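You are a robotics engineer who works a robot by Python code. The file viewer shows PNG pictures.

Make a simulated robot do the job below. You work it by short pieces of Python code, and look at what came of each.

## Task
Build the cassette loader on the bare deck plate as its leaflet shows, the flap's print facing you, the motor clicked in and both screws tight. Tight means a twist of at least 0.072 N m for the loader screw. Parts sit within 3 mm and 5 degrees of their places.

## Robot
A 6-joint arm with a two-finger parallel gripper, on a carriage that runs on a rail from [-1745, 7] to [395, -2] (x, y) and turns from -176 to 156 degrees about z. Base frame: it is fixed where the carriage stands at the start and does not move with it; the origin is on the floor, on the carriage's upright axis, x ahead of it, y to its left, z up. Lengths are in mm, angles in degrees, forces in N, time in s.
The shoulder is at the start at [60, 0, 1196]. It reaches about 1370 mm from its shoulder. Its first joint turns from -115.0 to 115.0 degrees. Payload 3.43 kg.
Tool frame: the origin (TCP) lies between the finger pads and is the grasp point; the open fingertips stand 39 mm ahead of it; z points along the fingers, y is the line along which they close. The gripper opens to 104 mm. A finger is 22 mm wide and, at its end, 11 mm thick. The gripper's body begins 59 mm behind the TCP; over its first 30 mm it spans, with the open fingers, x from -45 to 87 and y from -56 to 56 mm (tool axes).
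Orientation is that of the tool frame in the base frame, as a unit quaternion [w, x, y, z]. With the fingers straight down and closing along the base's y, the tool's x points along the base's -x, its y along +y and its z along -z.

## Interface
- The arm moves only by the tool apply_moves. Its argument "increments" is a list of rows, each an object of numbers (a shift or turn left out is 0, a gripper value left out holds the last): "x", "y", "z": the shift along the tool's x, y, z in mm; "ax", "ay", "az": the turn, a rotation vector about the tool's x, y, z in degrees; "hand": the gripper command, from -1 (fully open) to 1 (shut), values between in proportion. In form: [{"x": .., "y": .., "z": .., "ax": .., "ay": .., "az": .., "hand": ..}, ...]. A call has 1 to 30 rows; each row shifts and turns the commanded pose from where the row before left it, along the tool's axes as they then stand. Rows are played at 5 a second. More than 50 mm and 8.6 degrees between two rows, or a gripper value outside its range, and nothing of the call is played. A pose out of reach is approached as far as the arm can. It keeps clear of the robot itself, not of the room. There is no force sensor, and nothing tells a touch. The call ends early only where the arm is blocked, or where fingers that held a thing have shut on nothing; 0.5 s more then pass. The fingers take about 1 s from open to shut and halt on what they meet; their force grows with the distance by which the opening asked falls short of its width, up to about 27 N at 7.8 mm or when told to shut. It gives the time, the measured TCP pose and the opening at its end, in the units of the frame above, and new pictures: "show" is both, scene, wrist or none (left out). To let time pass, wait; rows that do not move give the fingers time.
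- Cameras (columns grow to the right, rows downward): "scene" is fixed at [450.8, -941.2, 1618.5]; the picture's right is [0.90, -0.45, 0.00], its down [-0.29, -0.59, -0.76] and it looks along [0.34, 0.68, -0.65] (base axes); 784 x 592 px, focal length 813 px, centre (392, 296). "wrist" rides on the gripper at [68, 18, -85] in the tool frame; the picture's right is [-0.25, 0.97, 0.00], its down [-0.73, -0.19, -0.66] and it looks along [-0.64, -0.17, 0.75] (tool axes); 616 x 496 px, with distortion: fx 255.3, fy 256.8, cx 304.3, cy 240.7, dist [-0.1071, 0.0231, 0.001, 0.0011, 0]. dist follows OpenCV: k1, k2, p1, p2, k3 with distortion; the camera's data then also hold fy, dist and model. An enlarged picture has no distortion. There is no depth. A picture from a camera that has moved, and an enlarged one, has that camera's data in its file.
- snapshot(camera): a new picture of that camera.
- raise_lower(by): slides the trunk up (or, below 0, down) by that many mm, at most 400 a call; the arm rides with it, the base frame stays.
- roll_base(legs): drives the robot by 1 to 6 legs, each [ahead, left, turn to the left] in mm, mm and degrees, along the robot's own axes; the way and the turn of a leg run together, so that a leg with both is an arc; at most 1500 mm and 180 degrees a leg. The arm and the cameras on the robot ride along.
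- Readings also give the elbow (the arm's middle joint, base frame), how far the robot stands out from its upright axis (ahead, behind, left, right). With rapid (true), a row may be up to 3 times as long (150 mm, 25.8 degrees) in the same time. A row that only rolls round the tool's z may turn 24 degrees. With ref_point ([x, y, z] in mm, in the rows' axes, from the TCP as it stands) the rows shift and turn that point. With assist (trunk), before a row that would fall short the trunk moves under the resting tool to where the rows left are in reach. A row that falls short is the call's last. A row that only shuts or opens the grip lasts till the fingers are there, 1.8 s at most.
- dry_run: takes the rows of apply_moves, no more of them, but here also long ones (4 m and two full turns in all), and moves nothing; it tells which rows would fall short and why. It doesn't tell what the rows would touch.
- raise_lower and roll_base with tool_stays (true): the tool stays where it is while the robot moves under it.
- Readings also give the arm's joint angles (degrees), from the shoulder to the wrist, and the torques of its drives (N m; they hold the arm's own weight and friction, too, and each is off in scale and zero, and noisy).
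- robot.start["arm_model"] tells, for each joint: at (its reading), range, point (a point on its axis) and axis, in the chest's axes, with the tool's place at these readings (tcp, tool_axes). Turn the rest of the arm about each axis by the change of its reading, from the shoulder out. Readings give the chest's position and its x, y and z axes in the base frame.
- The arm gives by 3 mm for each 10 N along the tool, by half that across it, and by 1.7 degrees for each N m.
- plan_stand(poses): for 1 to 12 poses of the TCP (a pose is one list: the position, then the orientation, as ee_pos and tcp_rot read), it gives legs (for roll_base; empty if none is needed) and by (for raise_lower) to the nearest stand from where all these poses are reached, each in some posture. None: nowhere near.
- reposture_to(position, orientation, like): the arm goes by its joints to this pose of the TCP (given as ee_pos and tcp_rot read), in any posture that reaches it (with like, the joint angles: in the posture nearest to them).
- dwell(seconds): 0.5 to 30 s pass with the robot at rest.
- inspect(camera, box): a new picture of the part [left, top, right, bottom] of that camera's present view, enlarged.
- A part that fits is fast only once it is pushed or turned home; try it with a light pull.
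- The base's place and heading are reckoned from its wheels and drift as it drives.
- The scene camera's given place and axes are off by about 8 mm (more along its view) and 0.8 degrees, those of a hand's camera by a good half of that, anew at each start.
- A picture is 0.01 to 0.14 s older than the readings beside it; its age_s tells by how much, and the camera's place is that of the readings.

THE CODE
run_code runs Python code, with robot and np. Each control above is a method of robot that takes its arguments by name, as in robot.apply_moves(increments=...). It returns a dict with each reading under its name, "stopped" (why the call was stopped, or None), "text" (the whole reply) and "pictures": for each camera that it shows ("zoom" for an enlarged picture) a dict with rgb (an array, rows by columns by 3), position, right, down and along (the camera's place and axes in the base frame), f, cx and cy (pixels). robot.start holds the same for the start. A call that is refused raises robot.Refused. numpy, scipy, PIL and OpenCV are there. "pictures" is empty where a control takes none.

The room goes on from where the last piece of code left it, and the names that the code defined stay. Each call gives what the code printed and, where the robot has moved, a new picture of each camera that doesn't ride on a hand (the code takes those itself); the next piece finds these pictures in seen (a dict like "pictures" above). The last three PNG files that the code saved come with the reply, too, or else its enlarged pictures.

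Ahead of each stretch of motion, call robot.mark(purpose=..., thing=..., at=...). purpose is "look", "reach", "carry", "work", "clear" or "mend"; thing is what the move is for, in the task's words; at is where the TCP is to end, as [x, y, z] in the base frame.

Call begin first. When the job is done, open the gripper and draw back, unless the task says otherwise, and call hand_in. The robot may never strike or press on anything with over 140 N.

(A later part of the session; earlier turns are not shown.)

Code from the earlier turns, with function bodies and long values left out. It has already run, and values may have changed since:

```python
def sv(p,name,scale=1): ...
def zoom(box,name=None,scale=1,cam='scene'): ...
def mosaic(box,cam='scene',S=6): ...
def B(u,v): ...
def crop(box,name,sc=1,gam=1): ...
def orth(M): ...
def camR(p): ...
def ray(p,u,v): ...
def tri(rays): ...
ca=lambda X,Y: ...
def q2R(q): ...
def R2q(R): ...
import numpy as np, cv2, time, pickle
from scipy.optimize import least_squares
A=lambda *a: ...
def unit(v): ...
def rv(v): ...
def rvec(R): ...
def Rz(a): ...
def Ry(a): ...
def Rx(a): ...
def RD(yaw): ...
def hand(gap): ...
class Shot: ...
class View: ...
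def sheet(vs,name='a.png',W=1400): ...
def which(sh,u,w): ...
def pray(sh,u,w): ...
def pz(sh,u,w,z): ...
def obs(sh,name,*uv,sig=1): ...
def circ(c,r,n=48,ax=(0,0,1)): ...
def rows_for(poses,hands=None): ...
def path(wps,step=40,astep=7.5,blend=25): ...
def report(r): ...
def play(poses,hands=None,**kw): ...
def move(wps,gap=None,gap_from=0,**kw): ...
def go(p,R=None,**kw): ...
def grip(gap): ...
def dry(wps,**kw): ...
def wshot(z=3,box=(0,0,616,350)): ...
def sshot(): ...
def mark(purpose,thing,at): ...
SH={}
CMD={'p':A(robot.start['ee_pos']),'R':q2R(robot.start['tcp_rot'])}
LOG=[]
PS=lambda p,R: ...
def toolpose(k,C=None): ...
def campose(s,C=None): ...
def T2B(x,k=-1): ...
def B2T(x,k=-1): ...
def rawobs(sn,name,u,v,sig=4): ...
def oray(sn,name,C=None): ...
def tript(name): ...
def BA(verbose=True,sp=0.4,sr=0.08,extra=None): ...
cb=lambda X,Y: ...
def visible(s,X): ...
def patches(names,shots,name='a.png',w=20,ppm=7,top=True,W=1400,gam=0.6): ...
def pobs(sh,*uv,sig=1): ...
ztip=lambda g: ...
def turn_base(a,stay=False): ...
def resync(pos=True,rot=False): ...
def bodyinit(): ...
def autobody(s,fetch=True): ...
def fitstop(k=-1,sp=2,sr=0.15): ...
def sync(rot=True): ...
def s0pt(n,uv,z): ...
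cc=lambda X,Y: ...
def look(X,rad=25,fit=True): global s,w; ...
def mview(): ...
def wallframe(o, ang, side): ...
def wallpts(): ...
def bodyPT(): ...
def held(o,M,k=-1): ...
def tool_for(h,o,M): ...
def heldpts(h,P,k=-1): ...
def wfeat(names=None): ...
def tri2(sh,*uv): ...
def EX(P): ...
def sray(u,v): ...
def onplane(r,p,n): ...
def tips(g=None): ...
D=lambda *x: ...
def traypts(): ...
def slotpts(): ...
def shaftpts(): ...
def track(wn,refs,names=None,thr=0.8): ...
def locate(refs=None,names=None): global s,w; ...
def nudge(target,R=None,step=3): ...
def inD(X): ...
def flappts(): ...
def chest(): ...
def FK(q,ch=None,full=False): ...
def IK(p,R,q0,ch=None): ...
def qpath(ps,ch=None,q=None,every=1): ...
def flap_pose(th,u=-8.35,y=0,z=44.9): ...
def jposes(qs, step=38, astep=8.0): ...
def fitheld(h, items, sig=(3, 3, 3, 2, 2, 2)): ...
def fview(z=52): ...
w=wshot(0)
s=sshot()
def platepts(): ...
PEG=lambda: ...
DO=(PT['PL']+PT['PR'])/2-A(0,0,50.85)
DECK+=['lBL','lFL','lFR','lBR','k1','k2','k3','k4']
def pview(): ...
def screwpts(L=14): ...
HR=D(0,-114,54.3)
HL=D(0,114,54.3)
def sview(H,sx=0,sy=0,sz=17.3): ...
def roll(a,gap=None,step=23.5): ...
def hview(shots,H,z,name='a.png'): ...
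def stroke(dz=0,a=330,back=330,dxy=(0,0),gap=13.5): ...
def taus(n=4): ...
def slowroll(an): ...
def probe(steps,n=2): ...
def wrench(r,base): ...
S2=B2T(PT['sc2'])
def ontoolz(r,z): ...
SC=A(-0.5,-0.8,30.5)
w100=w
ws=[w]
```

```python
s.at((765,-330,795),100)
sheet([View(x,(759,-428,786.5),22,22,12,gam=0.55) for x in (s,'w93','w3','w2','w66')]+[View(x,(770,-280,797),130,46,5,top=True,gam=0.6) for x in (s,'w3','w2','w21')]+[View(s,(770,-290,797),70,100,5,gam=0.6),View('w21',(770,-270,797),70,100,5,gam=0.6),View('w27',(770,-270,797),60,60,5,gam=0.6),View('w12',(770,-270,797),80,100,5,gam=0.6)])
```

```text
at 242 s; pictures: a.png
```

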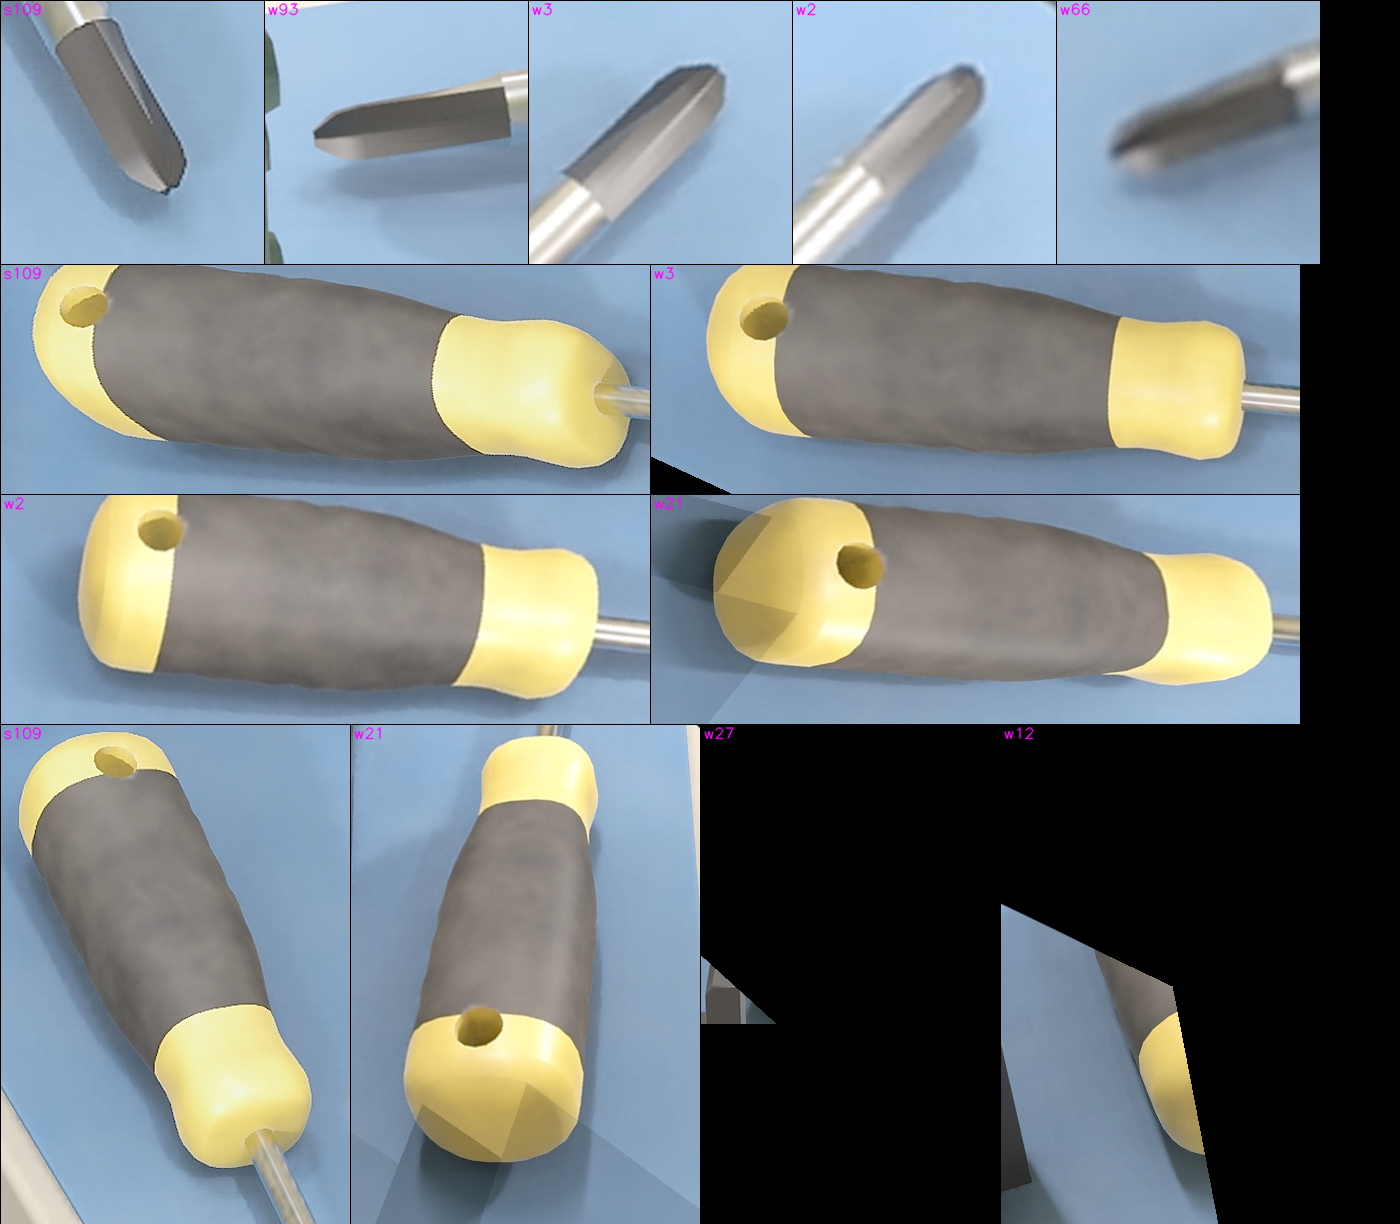

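```python
tipD,e=tri2('a',(314,138),(170,190),(718,68));print(tipD,e)
baseD,e=tri2('a',(598,398),(1243,396),(596,632));print(baseD,e)
holeD,e=tri2('a',(84,307),(764,318),(161,530),(860,566));print(holeD,e)
ax=unit(tipD-baseD);yy=unit(np.cross(A(0,0,-1),ax));RG=np.stack([ax,yy,np.cross(ax,yy)],1)
print(ax,np.linalg.norm(tipD-baseD),'hole',(holeD-tipD)@RG)
LG=152;cG=tipD-LG*ax;gD=cG-RG[:,2]*18.5;print(cG,gD)
mark('clear','screw',CMD['p']+A(0,0,30))
go(CMD['p']+A(0,0,0.5),gap=16)
sync(False);mark('reach','screwdriver',gD)
ps=path([(CMD['p']+A(0,-2,30),RD(-145),20),((790,-50,925),RD(-70)),((780,-190,920),RD(10)),(gD+A(0,4,65),RD(76)),(gD+A(0,0,38),RG,20)],astep=8.55);print(len(ps))
if len(ps)>30:
    print('roll first');ps=None
else: play(ps,[hand(50) if i>=3 else None for i in range(len(ps))])
sv(np.zeros((8,8,3)),'a.png')
```

```text
[ 758.6  -435.07  787.01] [0.16, 0.09, 0.18]
[ 766.25 -334.05  796.49] [0.21, 0.67, 0.7]
[ 777.83 -245.89  813.25] [0.05, 0.12, 0.14, 0.21]
[-0.08 -0.99 -0.09] 101.7464213408367 hole [-191.71   -4.89   -8.42]
[ 770.03 -284.16  801.17] [ 769.9  -285.88  819.59]
stop 110 t 243.0 ee [798.4, 75.6, 878.3] d [ 0.32 -0.73 -1.99] dR [ 0.38 -0.16 -0.32] gap 16.3  
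   q [-16.7, 56.8, 0.0, 111.2, 2.0, 11.8, 162.8] tau [0.14, -58.9, 0.06, -5.91, 0.0, 0.1, -0.02] chest [0.1, -0.3, 1196.2]
30
stop 111 t 249.5 ee [768.8, -285.6, 857.2] d [-1.1   0.28 -0.39] dR [ 0.41 -0.21 -0.14] gap 50.6  
   q [12.5, 59.3, 0.0, 107.7, 21.0, 15.5, -128.6] tau [-1.0, -62.23, 0.16, -5.8, 0.04, 0.1, -0.04] chest [0.1, -0.5, 1196.1]
at 250 s; pictures: scene, a.png
```

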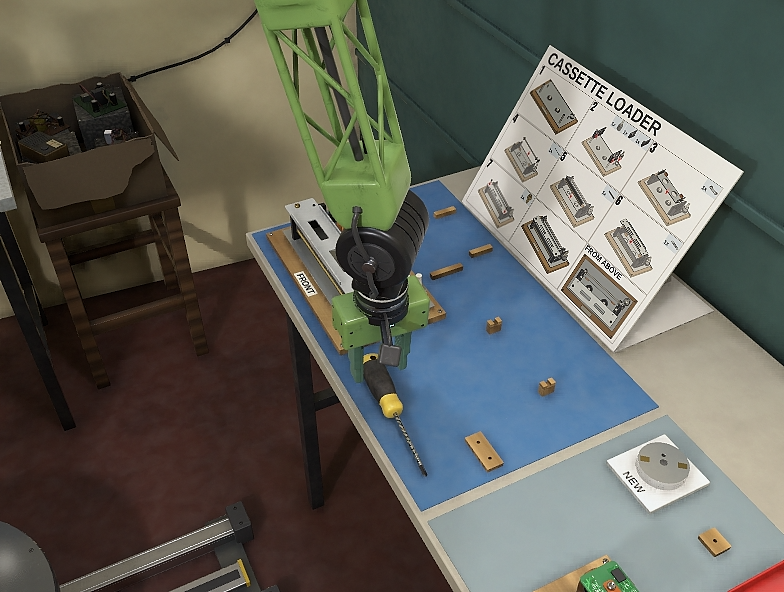

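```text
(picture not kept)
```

```python
look([cG],60);w.at(tipD-90*ax,20)
print(track(w,['w70','w74'],DECK));fitstop()
ax=unit(A(ax[0],ax[1],-0.056))
def drvpts(): return A([(-l,0,0) for l in np.arange(0,206,5.)])
def axR(ax): yy=unit(np.cross(A(0,0,-1),ax));return np.stack([ax,yy,np.cross(ax,yy)],1)
RG=axR(ax)
vs=[View(x,tipD-l*ax,ww,hh,pp,gam=0.6) for x,l,ww,hh,pp in ((w,150,90,110,4),('s109',95,30,44,10),('w3',95,30,44,10),('w21',80,30,44,10))]
for v in vs: v.dots(tipD+drvpts()@RG.T).dots(circ(tipD-190*ax,16.5,24,ax),(0,0,255)).dots(circ(tipD-126*ax,12,24,ax),(0,0,255))
sheet(vs)
```

```text
fit 111 true [ 768.12 -285.1   857.61] -read [-0.68  0.5   0.41 -0.02 -0.04  0.02] -cmd [-1.78  0.77  0.02] [ 0.39 -0.25 -0.12] sd [0.53 0.99 1.06] res [0.0, 0.0, 0.0]
{}
fit 111 true [ 768.12 -285.1   857.61] -read [-0.68  0.5   0.41 -0.02 -0.04  0.02] -cmd [-1.78  0.77  0.02] [ 0.39 -0.25 -0.12] sd [0.53 0.99 1.06] res [0.0, 0.0, 0.0]
at 250 s; pictures: a.png
```

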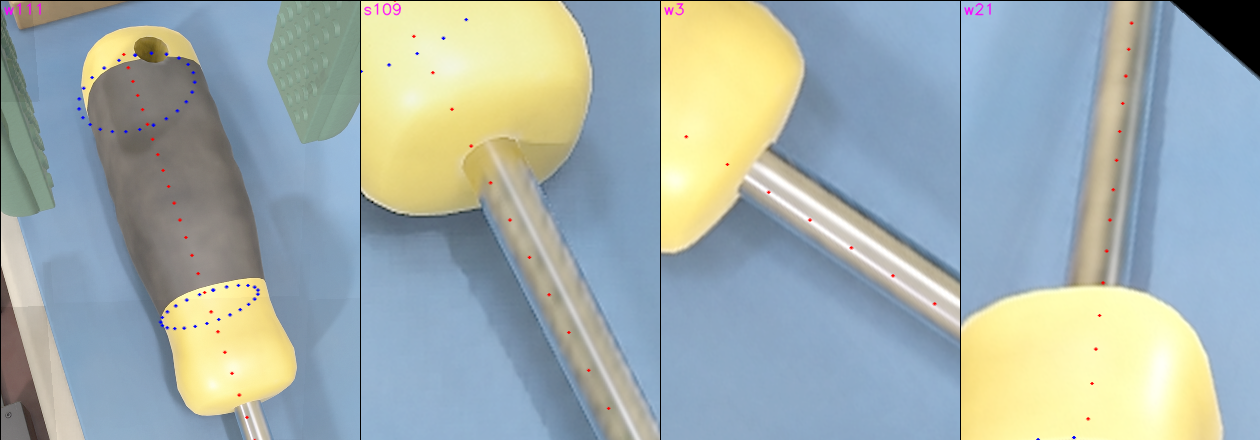

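```python
rs=[pray('a',*q) for q in [(510,195),(575,315),(622,400),(770,178),(850,235),(940,297),(1099,280),(1116,140),(1130,20),(251,410)]]
def f(x):
    a=unit(A(x[0],-1,x[1]));return [(tipD-o)@unit(np.cross(a,d)) for o,d in rs]
r=least_squares(f,[0,0]);ax=unit(A(r.x[0],-1,r.x[1]));print(ax*100,r.fun)
RG=axR(ax);cG=tipD-LG*ax;gD=cG-RG[:,2]*17;print(cG,gD,'hole',(holeD-tipD)@RG)
assert gD[2]>813
sync(True)
move([(gD,RG,12)],gap=45)
r=grip(0)
look([cG],30);s.at(tipD)
tipT=A(LG,0,17);print(B2T(tipD),B2T(cG))
def dview(shots_l,ppm=6,name='a.png'):
    vs=[View(x,T2B(tipT-A(l,0,0)),ww,hh,pp,gam=0.6).dots(T2B(tipT+drvpts())) for x,l,ww,hh,pp in shots_l];sheet(vs,name)
dview([(w,140,90,100,4),(s,10,34,40,10)])
```

```text
[ -7.64 -99.11 -10.91] [ 0.45  0.   -0.4  -0.12  0.03  0.03  0.12  0.13  0.07 -0.33]
[ 770.21 -284.42  803.6 ] [ 770.06 -286.27  820.5 ] hole [-191.82   -4.64   -5.34]
stop 112 t 250.9 ee [771.0, -287.4, 818.9] d [ 0.94 -1.13 -1.6 ] dR [-0.34  0.18 -0.05] gap 45.2  
   q [12.6, 62.4, 0.0, 106.1, 22.6, 14.6, -130.4] tau [-1.06, -63.17, -0.23, -5.33, 0.09, 0.03, -0.04] chest [0.2, -0.4, 1196.1]
stop 113 t 251.7 ee [771.0, -287.5, 818.9] d [ 0.94 -1.23 -1.6 ] dR [-0.34  0.18 -0.05] gap 33.2  
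   q [12.7, 62.4, 0.0, 106.1, 22.7, 14.6, -130.4] tau [-0.47, -63.32, -0.14, -6.2, 0.2, 0.25, -0.07] chest [0.2, -0.3, 1196.1]
fit 113 true [ 770.25 -286.93  819.04] -read [-0.75  0.57  0.14 -0.    0.01 -0.03] -cmd [ 0.19 -0.66 -1.46] [-0.34  0.19 -0.08] sd [0.53 0.98 1.1 ] res [0.0, 0.0, 0.0]
[151.1   -0.06  16.55] [-0.9   0.2  15.62]
at 252 s; pictures: scene, a.png
```

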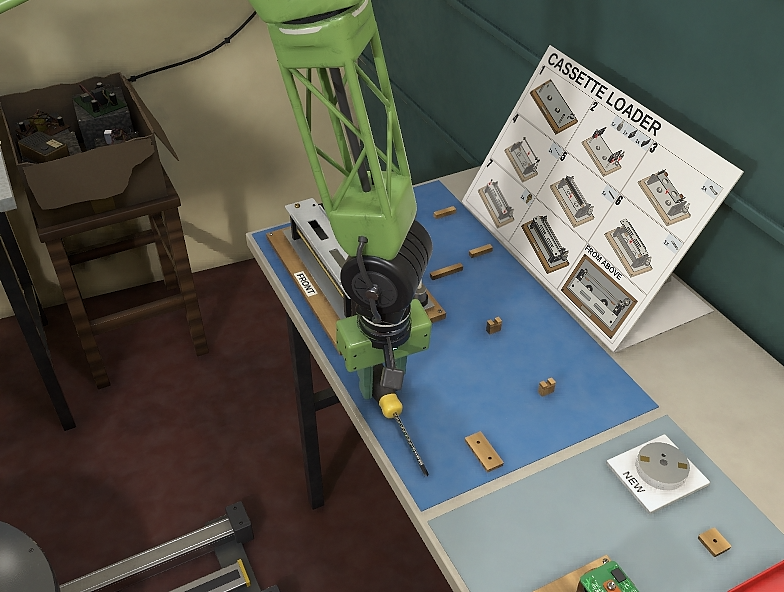

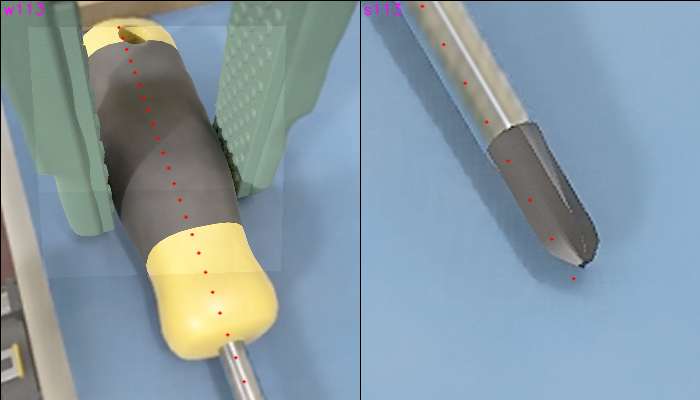

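```python
a2=unit(A(-0.088,-1,-0.056));R2=axR(a2)
vs=[View(x,tipD-90*a2,150,70,4.5,gam=0.6) for x in ('w93','w66')]
for v in vs: v.dots(tipD+drvpts()@RG.T).dots(tipD+drvpts()@R2.T,(0,0,255))
sheet(vs);print(B2T(tipD-LG*a2))
```

```text
[-0.72 -1.48 23.76]
at 252 s; pictures: a.png
```

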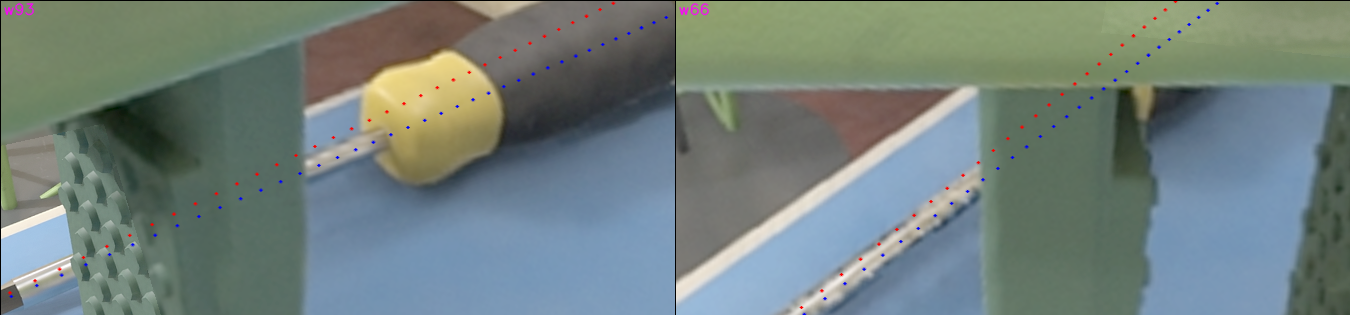

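```python
ax=unit(A(-0.077,-1,-0.063));RG=axR(ax);cG=tipD-LG*ax;gD=cG-RG[:,2]*16.3;print(gD)
mark('reach','screwdriver',gD)
grip(39);sync(False)
move([(gD,RG,4)])
r=grip(0);assert 29<r['finger_gap']<36
look([cG],30);s.at(tipD);KPICK=len(LOG)-1;PICK=toolpose(-1)
tipT=A(LG,0,16.3);print(B2T(tipD),B2T(cG))
dview([(w,140,90,100,4),(s,10,34,40,10)])
def RW(psi): return Rz(psi)@np.stack([A(0,0,-1),A(0,1,0),A(1,0,0)],1)
def drv_pose(X,psi,Q=None): Q=RW(psi) if Q is None else Q;return A(X)-Q@tipT,Q
for psi in (10,0,-20,-40): print(psi,*IK(*drv_pose(D(0,-114,56),psi),[3,65,0,135,-15,-108,-5]))
```

```text
[ 770.17 -284.83  812.81]
stop 114 t 252.3 ee [771.0, -287.5, 818.9] d [ 0.94 -1.23 -1.6 ] dR [-0.34  0.18 -0.05] gap 38.3  
   q [12.7, 62.4, 0.0, 106.1, 22.7, 14.6, -130.5] tau [-0.27, -62.55, 0.06, -5.1, 0.05, 0.2, -0.01] chest [0.2, -0.3, 1196.1]
stop 115 t 253.3 ee [770.0, -284.2, 814.6] d [-0.17  0.63  1.79] dR [-0.18  0.31 -0.05] gap 38.3  
   q [11.8, 62.6, 0.0, 106.7, 14.8, 12.2, -121.9] tau [0.04, -62.82, 0.65, -5.21, 0.08, 0.13, -0.05] chest [0.3, -0.3, 1196.1]
stop 116 t 254.1 ee [769.8, -284.5, 814.6] d [-0.37  0.33  1.79] dR [-0.18  0.31 -0.05] gap 33.5  
   q [11.8, 62.6, 0.0, 106.7, 14.9, 12.2, -122.0] tau [-0.56, -63.0, 0.27, -5.42, 0.1, 0.14, -0.08] chest [0.2, -0.3, 1196.1]
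fit 116 true [ 768.81 -284.36  814.43] -read [-0.99  0.14 -0.17 -0.01 -0.04  0.02] -cmd [-1.35  0.47  1.63] [-0.18  0.27 -0.02] sd [0.53 0.98 1.1 ] res [0.0, 0.0, 0.0]
[152.4   -1.57  18.44] [ 0.4  -1.46 17.9 ]
10 [   9.38   63.53    0.    134.19  -30.74 -105.35   -8.95] 5.114886764326645e-06
0 [   5.4    63.89    0.    136.    -16.49 -109.13   -5.54] 5.87643448215381e-07
-20 [  -3.34   63.93    0.    136.2    14.   -109.58    4.78] 9.830159220795969e-06
-40 [ -10.87   63.18    0.    131.89   41.71 -101.37    9.97] 1.590571361826386e-05
at 254 s; pictures: scene, a.png
```

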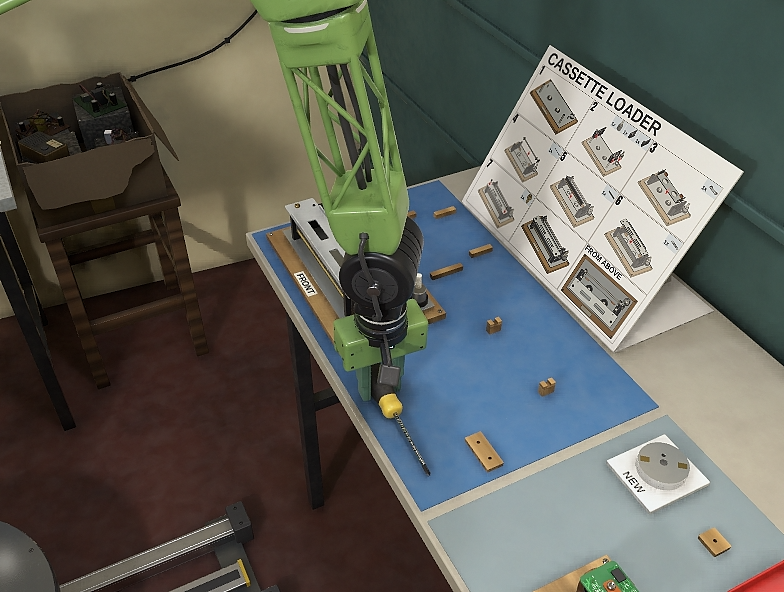

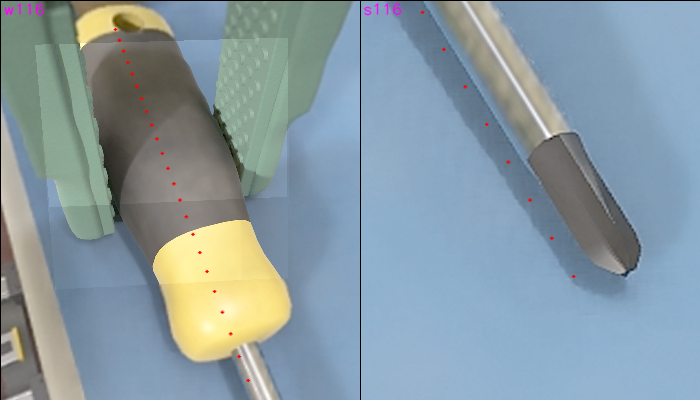

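```python
obs('a','T_tip',(628,273));tipT=A(152.4,-5.0,18.3)
sync(True)
q0=IK(CMD['p'],CMD['R'],LOG[-1]['r']['joint angles'])[0]
q1=IK(CMD['p']+A(0,0,55),CMD['R'],q0)[0]
def IKp(p,wr,q0):
    r=least_squares(lambda x:FK(A(x[0],x[1],0,x[2],*wr))[0]-A(p),A(q0)[[0,1,3]]);x=r.x;return A(x[0],x[1],0,x[2],*wr)
q2=IKp((778,-262,965),(6,-32,-85),q1);q3=IKp((783,-195,1045),(-8,-80,-35),q2)
QW=Rx(1.9)@RW(0)
q4=IK(*drv_pose(D(0,-116,98),0,QW),[5,60,0,137,-16,-107,-5])[0];q5=IK(*drv_pose(D(0,-114,74),0,QW),q4)[0]
ps=jposes([q0,q1,q2,q3,q4,q5]);qpath(ps,every=3)
print(np.round([p+R@tipT for p,R in ps]).T)
t=robot.dry_run(increments=rows_for(ps))['text'];print(t)
assert t.startswith('every row') and all((p+R@tipT)[2]>(872 if (p+R@tipT)[1]>-215 else 790) for p,R in ps)
mark('carry','screwdriver',drv_pose(D(0,-114,55),0,QW)[0])
play(ps)
look([D(0,-114,70)],15);w.at(T2B(tipT-A(130,0,0)),60,4);s.at(T2B(tipT-A(70,0,0)),50)
dview([(w,130,90,100,5),(s,0,34,44,12),(s,100,70,190,2.8)])
```

```text
0 [ 769. -284.  828.] [  11.8   61.6    0.   106.9   14.3   13.4 -121.8] 0.0
3 [ 768. -280.  909.] [  10.9   54.2    0.   113.8    9.6    3.9 -109.3] 0.0
6 [ 776. -268.  951.] [  8.8  51.2   0.  122.8   7.3 -22.1 -92.4] 0.0
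9 [ 778. -248.  983.] [  7.6  51.    0.  129.9   2.7 -46.3 -71.7] 0.0
12 [ 777. -217. 1017.] [  6.8  51.8   0.  135.1  -3.7 -66.7 -50. ] 0.0
15 [ 786. -189. 1053.] [  6.3  53.    0.  137.1  -9.2 -83.7 -30.5] 0.0
18 [ 787. -166. 1069.] [  6.   55.7   0.  137.6 -14.4 -97.9 -11. ] 0.0
21 [ 780. -152. 1028.] [   5.5   62.1    0.   137.   -16.5 -108.3   -3.4] 0.0
[[ 763.  764.  754.  746.  739.  732.  726.  720.  715.  711.  710.  713.  719.  729.  742.  758.  771.  783.  792.  798.  798.  798.]
 [-435. -435. -435. -432. -427. -420. -413. -404. -393. -379. -363. -345. -325. -305. -285. -264. -242. -217. -192. -165. -153. -152.]
 [ 800.  828.  868.  894.  912.  927.  938.  944.  943.  940.  935.  930.  925.  922.  921.  922.  922.  920.  918.  912.  889.  876.]]
every row is in reach
stop 117 t 259.0 ee [778.4, -150.5, 1028.5] d [-1.39  1.56  0.32] dR [ 0.04 -0.16 -0.16] gap 33.5  
   q [5.3, 62.1, 0.0, 137.0, -16.1, -108.5, -3.3] tau [-0.4, -56.68, 0.25, 1.8, -0.08, -1.66, -0.07] chest [0.1, -0.2, 1196.2]
fit 117 true [ 779.29 -151.36 1027.67] -read [ 0.89 -0.86 -0.83  0.    0.    0.01] -cmd [-0.5   0.69 -0.5 ] [ 0.05 -0.16 -0.16] sd [0.5  1.46 1.19] res [0.0, 0.0, 0.0, 0.0]
at 259 s; pictures: scene, a.png
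```

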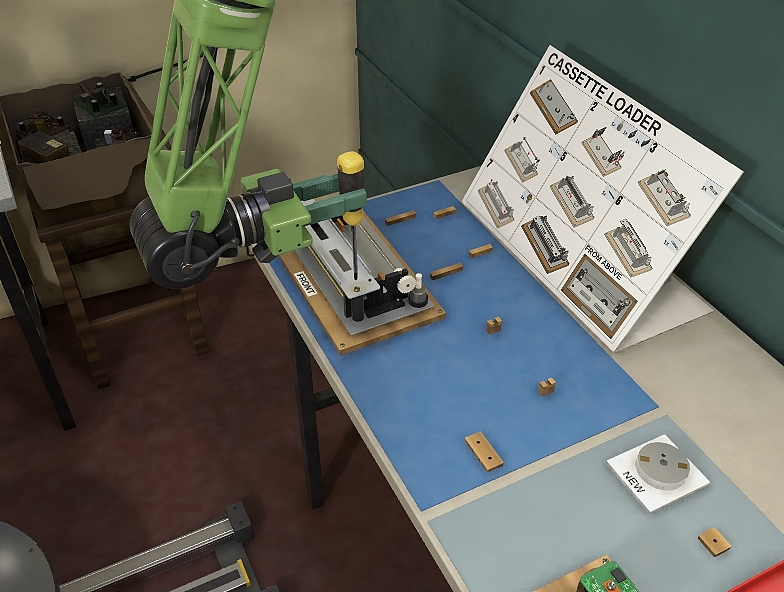

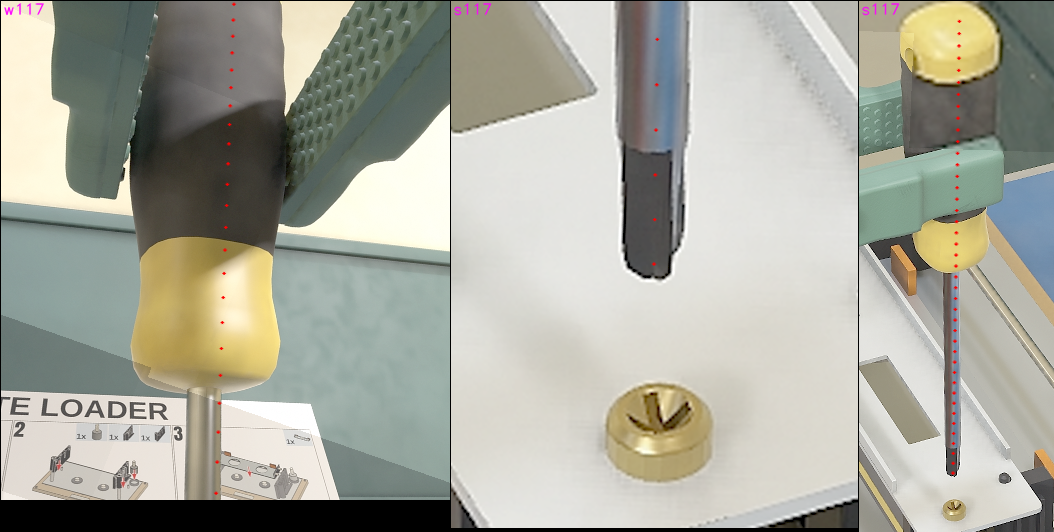

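```python
obs('a','T_tip',(653,272));X,e=tript('T_tip');print('tip in tool',X,e)
p,Q=toolpose(-1);o,d1=pray('a',204,395);_,d2=pray('a',202.5,495);_,d3=pray('a',208,240)
for n in (unit(np.cross(d1,d2)),unit(np.cross(d3,d2))): print('off wrist plane',(T2B(X)-o)@n,Q.T@n)
tipT=X.copy();print('tip',inD(T2B(tipT)),'screw',inD(pz('a',660,412,DO[2]+58)))
sync(True)
QD=lambda psi:Rz(psi)@QW
move([(*drv_pose(D(0,-114,64),0,QD(-13)),5),(*drv_pose(D(0,-114,61),0,QD(-13)),3)],astep=5)
def tview(H,z=60):
    s.at(H+A(0,0,6));v=View(s,A(*H[:2],DO[2]+z+2),20,26,18,gam=0.6).dots(T2B(tipT),r=2).dots([A(*H[:2],DO[2]+k) for k in (55,58,62,66,70,74,78)],(0,200,0));sheet([v]);print('tip',inD(T2B(tipT)))
s=sshot();autobody(s);fitstop();tview(HR)
```

```text
tip in tool [152.85  -5.57  18.02] [0.1, 0.1]
off wrist plane -0.17417369211962325 [0.03 0.98 0.22]
off wrist plane -0.7792074629216567 [0.03 0.98 0.22]
tip [  -0.37 -113.79   73.07] screw [  -0.01 -114.32   58.  ]
stop 118 t 260.2 ee [781.9, -147.3, 1016.3] d [1.25 0.17 0.65] dR [-0.1   0.06  0.34] gap 33.5  
   q [-0.2, 63.4, 0.0, 137.0, 2.9, -110.3, 2.8] tau [-0.53, -56.77, -0.03, 3.07, 0.1, -1.63, 0.0] chest [0.3, -0.2, 1196.1]
fit 118 true [ 780.98 -147.49 1015.67] -read [-0.92 -0.19 -0.63  0.    0.01 -0.01] -cmd [ 0.33 -0.02  0.02] [-0.1   0.07  0.33] sd [0.46 1.45 1.17] res [0.0, 0.0, 0.0, 0.0]
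tip [   0.17 -114.19   61.01]
at 260 s; pictures: scene, a.png
```

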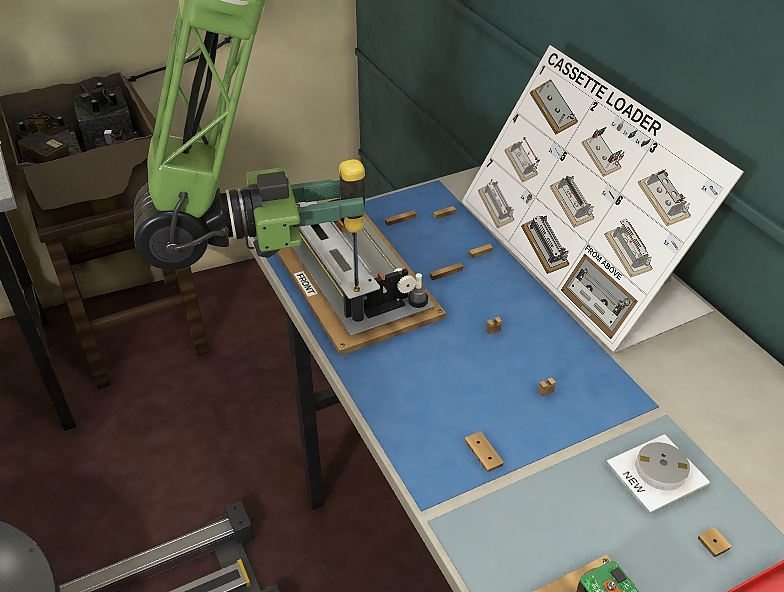

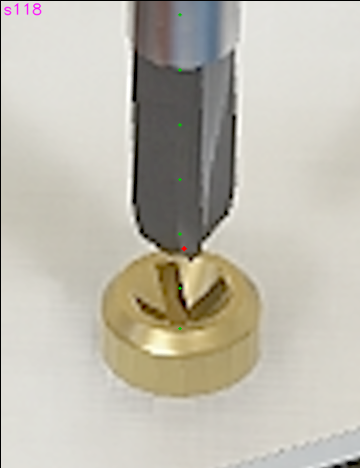

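```python
T0=taus(2);base=(T0.sum(0)+A(LOG[-1]['r']['joint torques']))/3
def wrench6(T,base,at):
    q=A(LOG[-1]['r']['joint angles']);p,R=FK(q);J=[]
    for i in (0,1,3,4,5,6):
        q2=q.copy();q2[i]+=0.01;p2,R2=FK(q2);J.append(np.r_[((p2+R2@at)-(p+R@at))/np.radians(0.01)/1000,rvec(R2@R.T)/0.01])
    J=np.array(J)[:,[0,1,2,5]];wt=1/A(0.7,0.9,0.6,0.07,0.08,0.05)
    Aw=J*wt[:,None];x=np.linalg.lstsq(Aw,(A(T)-base)[[0,1,3,4,5,6]]*wt,rcond=None)[0]
    print('Fx,Fy,Fz,Mz',x,'+-',np.sqrt(np.diag(np.linalg.inv(Aw.T@Aw))));return x
mark('work','screw',CMD['p']+A(0,0,-6))
r=move([(CMD['p']+A(0,0,-8),None,1.6)]);wrench6(r['joint torques'],base,tipT)
s=sshot();autobody(s);fitstop();tview(HR)
```

```text
tau7 [-0.01 -0.06] mean [ -0.59 -57.34   0.06   2.49   0.05  -1.71  -0.03]
stop 119 t 262.7 ee [782.4, -148.3, 1010.0] d [ 1.75 -0.83  2.35] dR [-0.13 -0.18  0.33] gap 33.5  
   q [-0.2, 64.1, 0.0, 136.6, 2.8, -110.8, 2.8] tau [-0.31, -49.24, -0.17, 3.03, -0.21, 1.34, -0.07] chest [-1.3, 0.5, 1195.2]
Fx,Fy,Fz,Mz [  1.51  -0.74 -13.84   0.35] +- [1.1  0.4  0.81 0.12]
fit 119 true [ 781.45 -148.13 1009.8 ] -read [-0.95  0.17 -0.2   0.    0.01 -0.01] -cmd [ 0.8  -0.66  2.15] [-0.13 -0.17  0.32] sd [0.45 1.44 1.17] res [0.0, 0.0, 0.0, 0.0]
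tip [   1.28 -114.9    55.21]
at 263 s; pictures: scene, a.png
```

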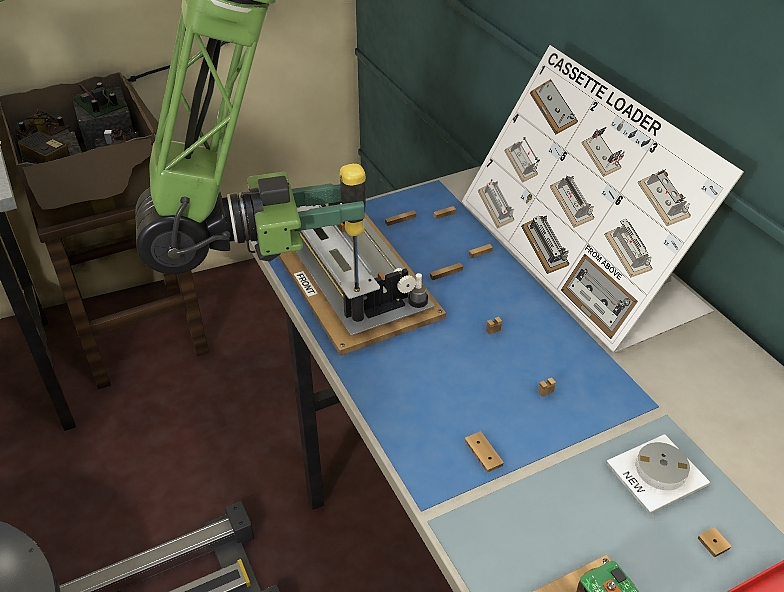

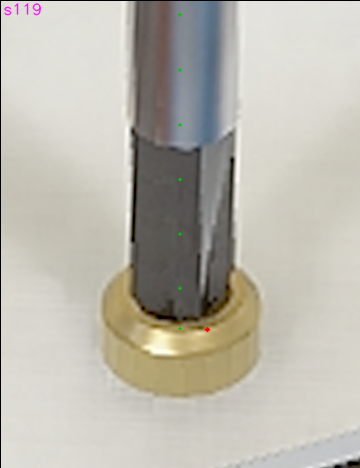

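```python
def orbit(a,H,step=2.5):
    n=int(np.ceil(abs(a)/step))+1;wt=np.ones(n);wt[[0,-1]]=0.5;c=A(*H[:2],0)
    return play([(c+Rz(t)@(CMD['p']-c),Rz(t)@CMD['R']) for t in np.cumsum(wt)/wt.sum()*a])
TS=[];TW=[]
def tlook(H):
    global s,w
    s=sshot();autobody(s);fitstop();s.at(H+A(0,0,6));s.at(T2B((-40,0,10)),20);TS.append(s)
    sheet([View(x,A(*H[:2],DO[2]+62),13,22,20,gam=0.7) for x in TS[-5:]],'a.png')
    sheet([View(x,T2B((-40,0,18),x.stop),52,50,5,gam=0.7).dots(T2B([(-38.8,-y,1.8) for y in (-10,-5,0,5,10)],x.stop)) for x in TS[-5:]],'b.png')
tlook(HR)
r=orbit(-12,HR);wrench6(r['joint torques'],base,tipT)
T=taus(2);wrench6(T.mean(0),base,tipT)
tlook(HR)
```

```text
fit 119 true [ 781.45 -148.12 1009.79] -read [-0.95  0.18 -0.21  0.    0.02 -0.01] -cmd [ 0.8  -0.66  2.14] [-0.12 -0.16  0.32] sd [0.45 1.44 1.17] res [0.0, 0.0, 0.0, 0.0]
stop 120 t 264.4 ee [782.5, -142.9, 1008.7] d [0.53 1.04 1.05] dR [-0.55  0.12  0.17] gap 33.5  
   q [-5.5, 63.8, 0.0, 135.6, 21.1, -108.4, 8.2] tau [0.17, -54.71, 0.71, 1.7, 0.05, -1.13, 0.17] chest [-0.9, 0.7, 1195.0]
Fx,Fy,Fz,Mz [ 2.8  -0.04 -4.04 -0.38] +- [1.03 0.57 0.81 0.12]
tau7 [0.22 0.29] mean [ -2.   -54.87   0.41   1.63  -0.14  -0.59   0.26]
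Fx,Fy,Fz,Mz [ 2.19  1.06 -5.58 -0.44] +- [1.03 0.57 0.81 0.12]
fit 120 true [ 782.22 -142.69 1008.96] -read [-0.28  0.21  0.26 -0.    0.   -0.  ] -cmd [0.25 1.25 1.31] [-0.55  0.13  0.17] sd [0.43 1.49 1.17] res [0.0, 0.0, 0.0]
at 265 s; pictures: scene, a.png, b.png
```

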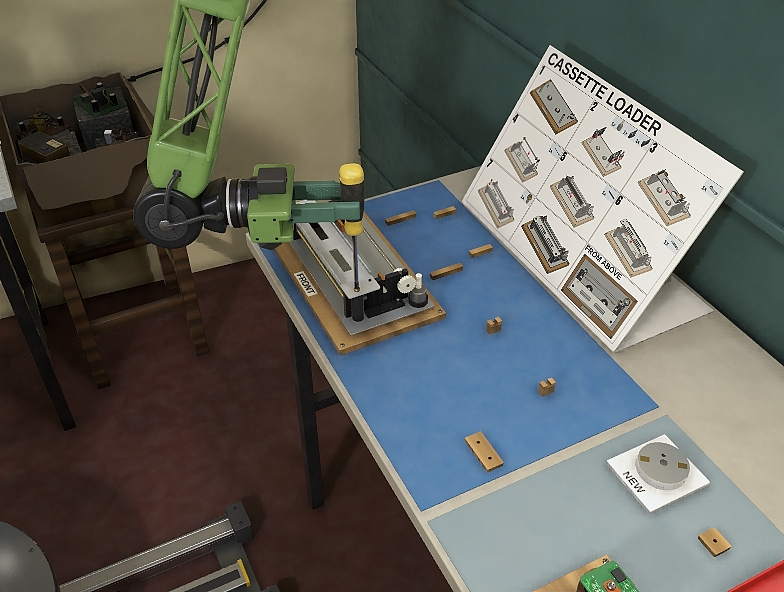

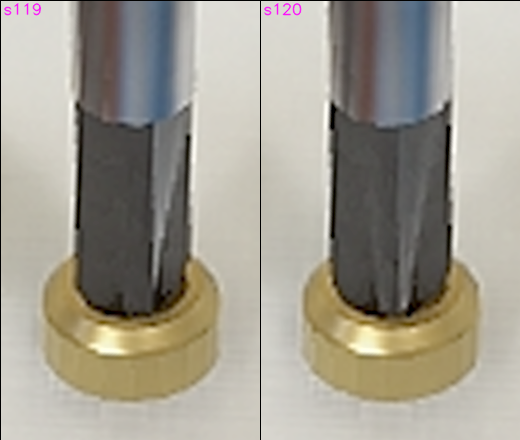

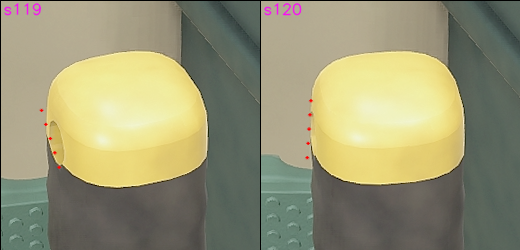

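```python
def orbit(a,H,step=2.5,dz=0):
    n=int(np.ceil(abs(a)/step))+1;wt=np.ones(n);wt[[0,-1]]=0.5;c=A(*H[:2],0)
    return play([(c+Rz(t)@(CMD['p']-c)+A(0,0,dz),Rz(t)@CMD['R']) for t in np.cumsum(wt)/wt.sum()*a])
r=orbit(-8,HR,dz=-0.7);wrench6(r['joint torques'],base,tipT)
T=taus(2);wrench6(T.mean(0),base,tipT)
tlook(HR)
def facets(shots,H,name='c.png'):
    import matplotlib;matplotlib.use('Agg')
def facets(shots,H,name='c.png'):
    rows=[]
    for x in shots:
        th=np.radians(np.linspace(180,315,540));zz=np.linspace(54.7,56.6,12)
        P=np.stack([H[0]+4.6*np.cos(th)[None]+0*zz[:,None],H[1]+4.6*np.sin(th)[None]+0*zz[:,None],DO[2]+zz[:,None]+0*th[None]],-1)
        o,R=x.pose();g=x.sample((P-o)@R).astype(float).mean((0,2))
        from scipy.ndimage import gaussian_filter1d as gf
        d=gf(g,3)-gf(g,25);rows.append(np.repeat(np.clip(128+d*25,0,255)[None],30,0))
    sv(np.vstack(rows),name)
facets([SH['s93'],SH['s118']]+TS,HR)
```

```text
stop 121 t 266.6 ee [783.6, -142.1, 1010.1] d [ 0.35 -0.33  3.15] dR [-0.38 -0.01  0.64] gap 33.5  
   q [-8.3, 63.6, 0.0, 134.0, 31.7, -105.3, 10.8] tau [-0.85, -51.46, 0.25, 2.23, -0.17, -0.05, 0.01] chest [-1.0, 0.4, 1195.1]
Fx,Fy,Fz,Mz [ 1.68 -0.77 -8.27 -0.08] +- [0.97 0.68 0.81 0.11]
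tau7 [0.05 0.11] mean [ -1.59 -52.6    0.21   2.36  -0.02   0.2    0.08]
Fx,Fy,Fz,Mz [ 0.83  0.43 -8.13 -0.42] +- [0.97 0.68 0.81 0.11]
fit 121 true [ 783.16 -142.25 1009.68] -read [-0.44 -0.15 -0.42  0.    0.01 -0.  ] -cmd [-0.09 -0.48  2.73] [-0.38 -0.    0.64] sd [0.42 1.5  1.16] res [0.0, 0.0, 0.0]
at 268 s; pictures: scene, a.png, b.png, c.png
```

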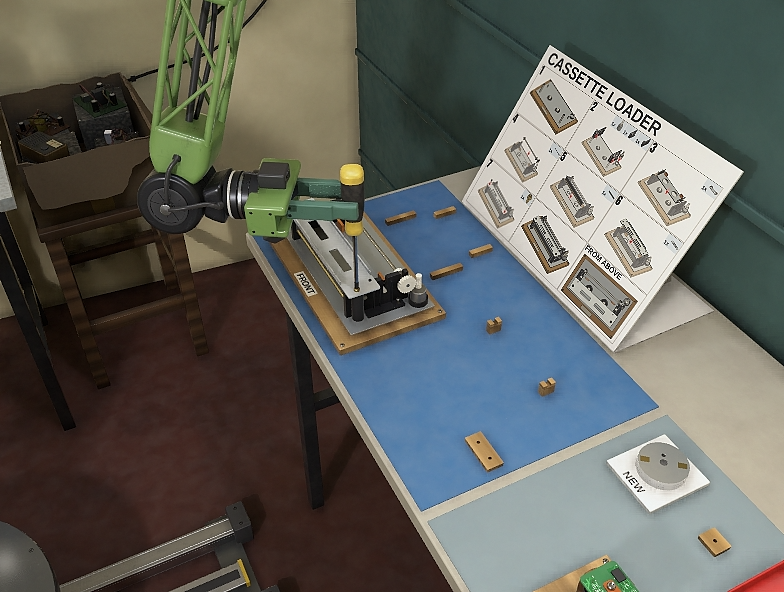

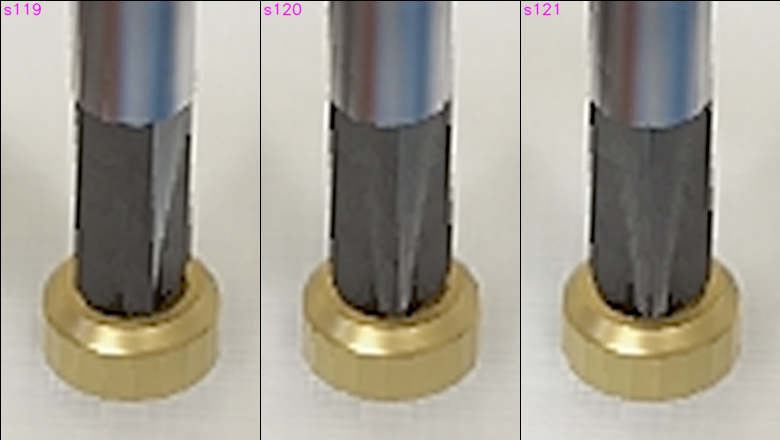

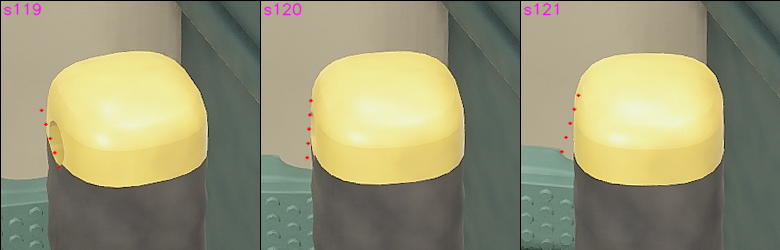

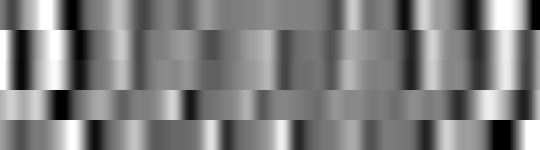

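```python
def axes(q):
    p,R=FK(q);out=[]
    for i in range(7):
        q2=A(q).copy();q2[i]+=0.01;out.append(rvec(FK(q2)[1]@R.T)/0.01)
    return np.array(out)
def grav(q,m=1.72): return axes(q)@np.cross(m*FK(q)[1][:,2],[0,0,1])
for k in (48,50,54,117,118): r=LOG[k]['r'];print(k,A(r['joint torques'])[4:],grav(A(r['joint angles']),1.72 if k>100 else 1.55)[4:])
free=A([LOG[k]['r']['joint torques'][4:] for k in (0,2,3,4,5,7,8,12,13,18,19,21,24,25,27,30,31,34,37,38,40,41,44,45,46,55,56,58,59,65,66,67,68,70,71,93,94,97,98,99)]);print(free.mean(0),free.std(0))
b0=base-grav(A(LOG[118]['r']['joint angles']));b0[4]=free[:,0].mean();b0[6]=free[:,2].mean()
def twist(T,k=-1):
    q=A(LOG[k]['r']['joint angles']);LOG.append(LOG[k]);x=wrench6(T,b0+grav(q),tipT);LOG.pop();return x
twist(LOG[119]['r']['joint torques'],119);twist(LOG[120]['r']['joint torques'],120);twist([-2,-54.87,0.41,1.63,-0.14,-0.59,0.26],120);twist(LOG[121]['r']['joint torques']);twist(T.mean(0))
```

```text
48 [ 0.05 -1.51  0.  ] [-0.04 -1.53  0.  ]
50 [-0.06 -1.5   0.02] [-0.05 -1.53  0.  ]
54 [ 0.11 -1.4   0.02] [-0.07 -1.53  0.  ]
117 [-0.08 -1.66 -0.07] [-0.15 -1.71 -0.  ]
118 [ 0.1  -1.63  0.  ] [ 0.03 -1.72 -0.  ]
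[ 0.04  0.03 -0.03] [0.07 0.07 0.04]
Fx,Fy,Fz,Mz [  1.52  -0.68 -13.84   0.34] +- [1.1  0.4  0.81 0.12]
Fx,Fy,Fz,Mz [ 3.03 -0.1  -4.22 -0.22] +- [1.03 0.57 0.81 0.12]
Fx,Fy,Fz,Mz [ 2.43  1.04 -5.75 -0.29] +- [1.03 0.57 0.81 0.12]
Fx,Fy,Fz,Mz [ 2.12 -0.99 -8.62  0.15] +- [0.97 0.68 0.81 0.11]
Fx,Fy,Fz,Mz [ 1.27  0.22 -8.49 -0.18] +- [0.97 0.68 0.81 0.11]
at 268 s; pictures: none, as the robot has not moved
```

```python
r=orbit(-14,HR,dz=-0.5);twist(r['joint torques'])
T=taus(3);twist(T.mean(0))
tlook(HR);facets(TS,HR)
```

```text
stop 122 t 269.2 ee [785.3, -137.9, 1010.3] d [-0.87  0.59  3.85] dR [-0.77  0.18  0.5 ] gap 33.5  
   q [-12.9, 63.1, 0.0, 129.6, 50.1, -98.7, 11.0] tau [-1.56, -52.54, 0.37, 0.71, -0.41, 0.84, 0.37] chest [-1.2, 0.5, 1195.0]
Fx,Fy,Fz,Mz [  3.36   0.64 -11.79  -0.42] +- [0.8  0.86 0.79 0.11]
tau7 [0.31 0.34 0.28] mean [ -2.24 -52.76   0.18   0.15  -0.53   0.65   0.31]
Fx,Fy,Fz,Mz [  3.24   0.37 -11.14  -0.19] +- [0.8  0.86 0.79 0.11]
fit 122 true [ 785.5  -138.19 1009.65] -read [ 0.2  -0.29 -0.65  0.01  0.   -0.01] -cmd [-0.67  0.29  3.2 ] [-0.75  0.18  0.49] sd [0.43 1.51 1.12] res [0.0, 0.0, 0.0, 0.1]
at 271 s; pictures: scene, a.png, b.png, c.png
```

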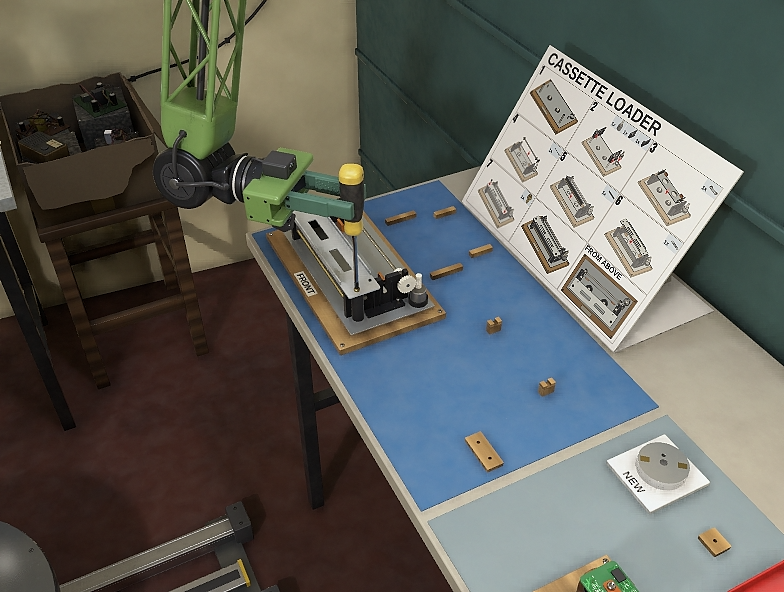

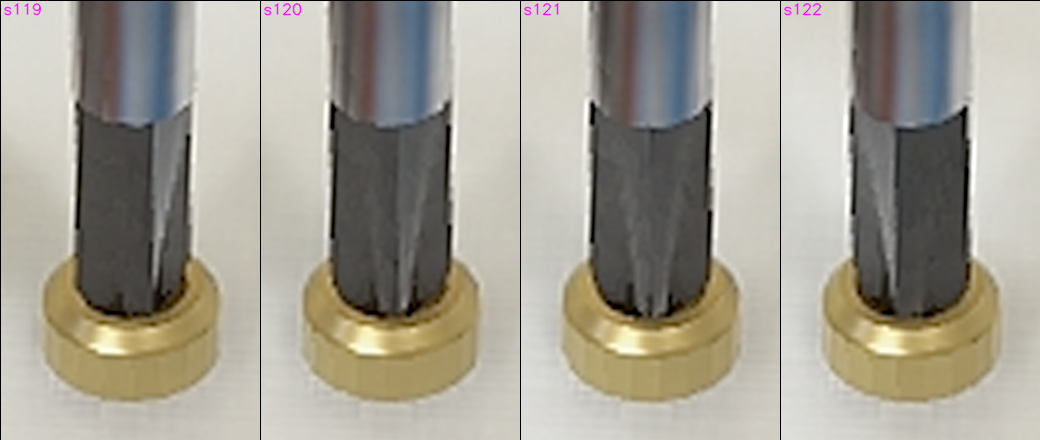

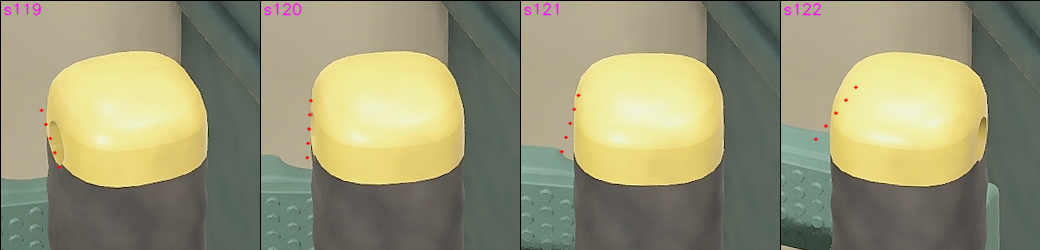

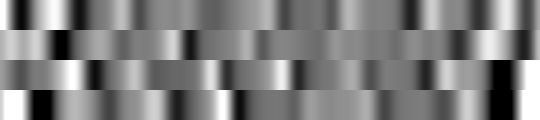

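```python
def twists(n):
    import io,contextlib
    out=[]
    for i in range(n):
        r=robot.dwell(seconds=0.5)
        with contextlib.redirect_stdout(io.StringIO()): out.append(twist(r['joint torques']))
    out=np.array(out);print('Mz',out[:,3],'mean',out.mean(0));return out
twists(4)
orbit(3.5,HR,dz=0.3);twists(6)
tlook(HR);facets(TS[-3:],HR)
sv(np.zeros((8,8,3)),'b.png');sv(np.zeros((8,8,3)),'a.png')
```

```text
Mz [-0.17 -0.09 -0.34 -0.32] mean [  3.33   0.39 -11.43  -0.23]
stop 123 t 273.8 ee [786.7, -139.2, 1010.5] d [1.34 0.04 3.75] dR [-0.47  0.08  0.01] gap 33.5  
   q [-12.0, 63.1, 0.0, 130.7, 46.3, -99.8, 11.4] tau [-2.86, -52.75, -0.12, 0.44, -0.4, 0.63, 0.16] chest [-1.2, 0.4, 1195.1]
Mz [ 0.08 -0.06 -0.25 -0.31 -0.09 -0.07] mean [  3.49  -0.12 -11.33  -0.12]
fit 123 true [ 785.75 -139.77 1009.39] -read [-0.95 -0.57 -1.11 -0.    0.    0.01] -cmd [ 0.39 -0.53  2.64] [-0.48  0.08  0.02] sd [0.43 1.53 1.15] res [0.0, 0.0, 0.0, 0.0]
at 277 s; pictures: scene, c.png, b.png, a.png
```

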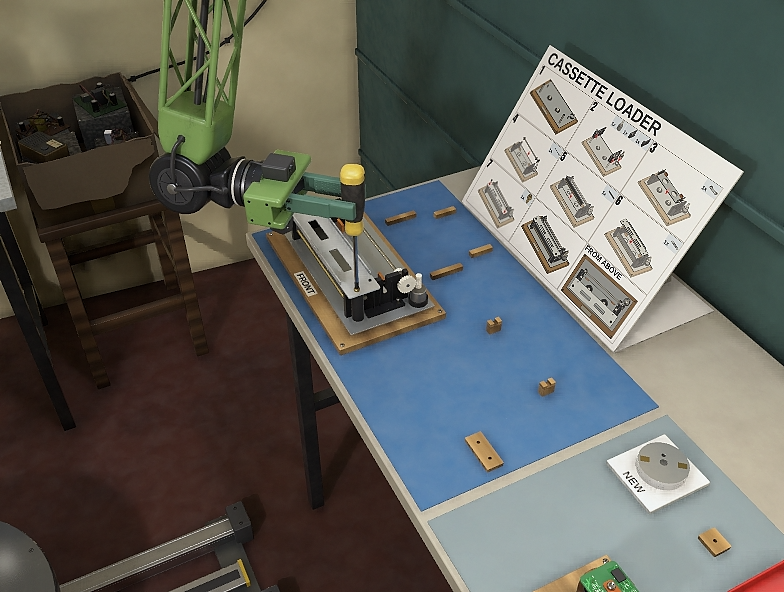

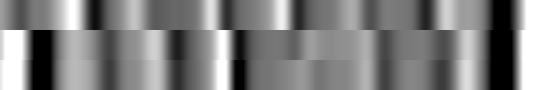

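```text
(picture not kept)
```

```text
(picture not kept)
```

```python
r=orbit(-17.5,HR,dz=-0.3);twist(r['joint torques'])
twists(6)
tlook(HR);facets(TS[-3:],HR)
sheet([View(x,A(*HR[:2],DO[2]+62),13,18,14,gam=0.7) for x in TS[-3:]]+[View(x,T2B((-40,0,18),x.stop),52,50,5,gam=0.7) for x in TS[-1:]],'a.png');sv(np.zeros((8,8,3)),'b.png')
```

```text
stop 124 t 278.8 ee [790.4, -135.8, 1010.0] d [0.61 0.2  3.55] dR [-0.69  0.3   0.43] gap 33.5  
   q [-15.8, 62.8, 0.0, 123.7, 66.3, -93.1, 7.2] tau [-2.1, -51.91, -0.12, -1.43, -0.59, 1.7, 0.37] chest [-1.4, 0.5, 1195.1]
Fx,Fy,Fz,Mz [  3.     1.63 -14.09  -0.36] +- [0.59 0.93 0.73 0.1 ]
Mz [-0.29 -0.23 -0.22 -0.35 -0.46 -0.15] mean [  3.51   0.49 -14.08  -0.28]
fit 124 true [ 789.87 -135.8  1009.57] -read [-0.53 -0.   -0.43  0.    0.01 -0.01] -cmd [0.08 0.2  3.12] [-0.69  0.31  0.42] sd [0.45 1.53 1.1 ] res [0.0, 0.0, 0.1, 0.0]
at 282 s; pictures: scene, c.png, a.png, b.png
```

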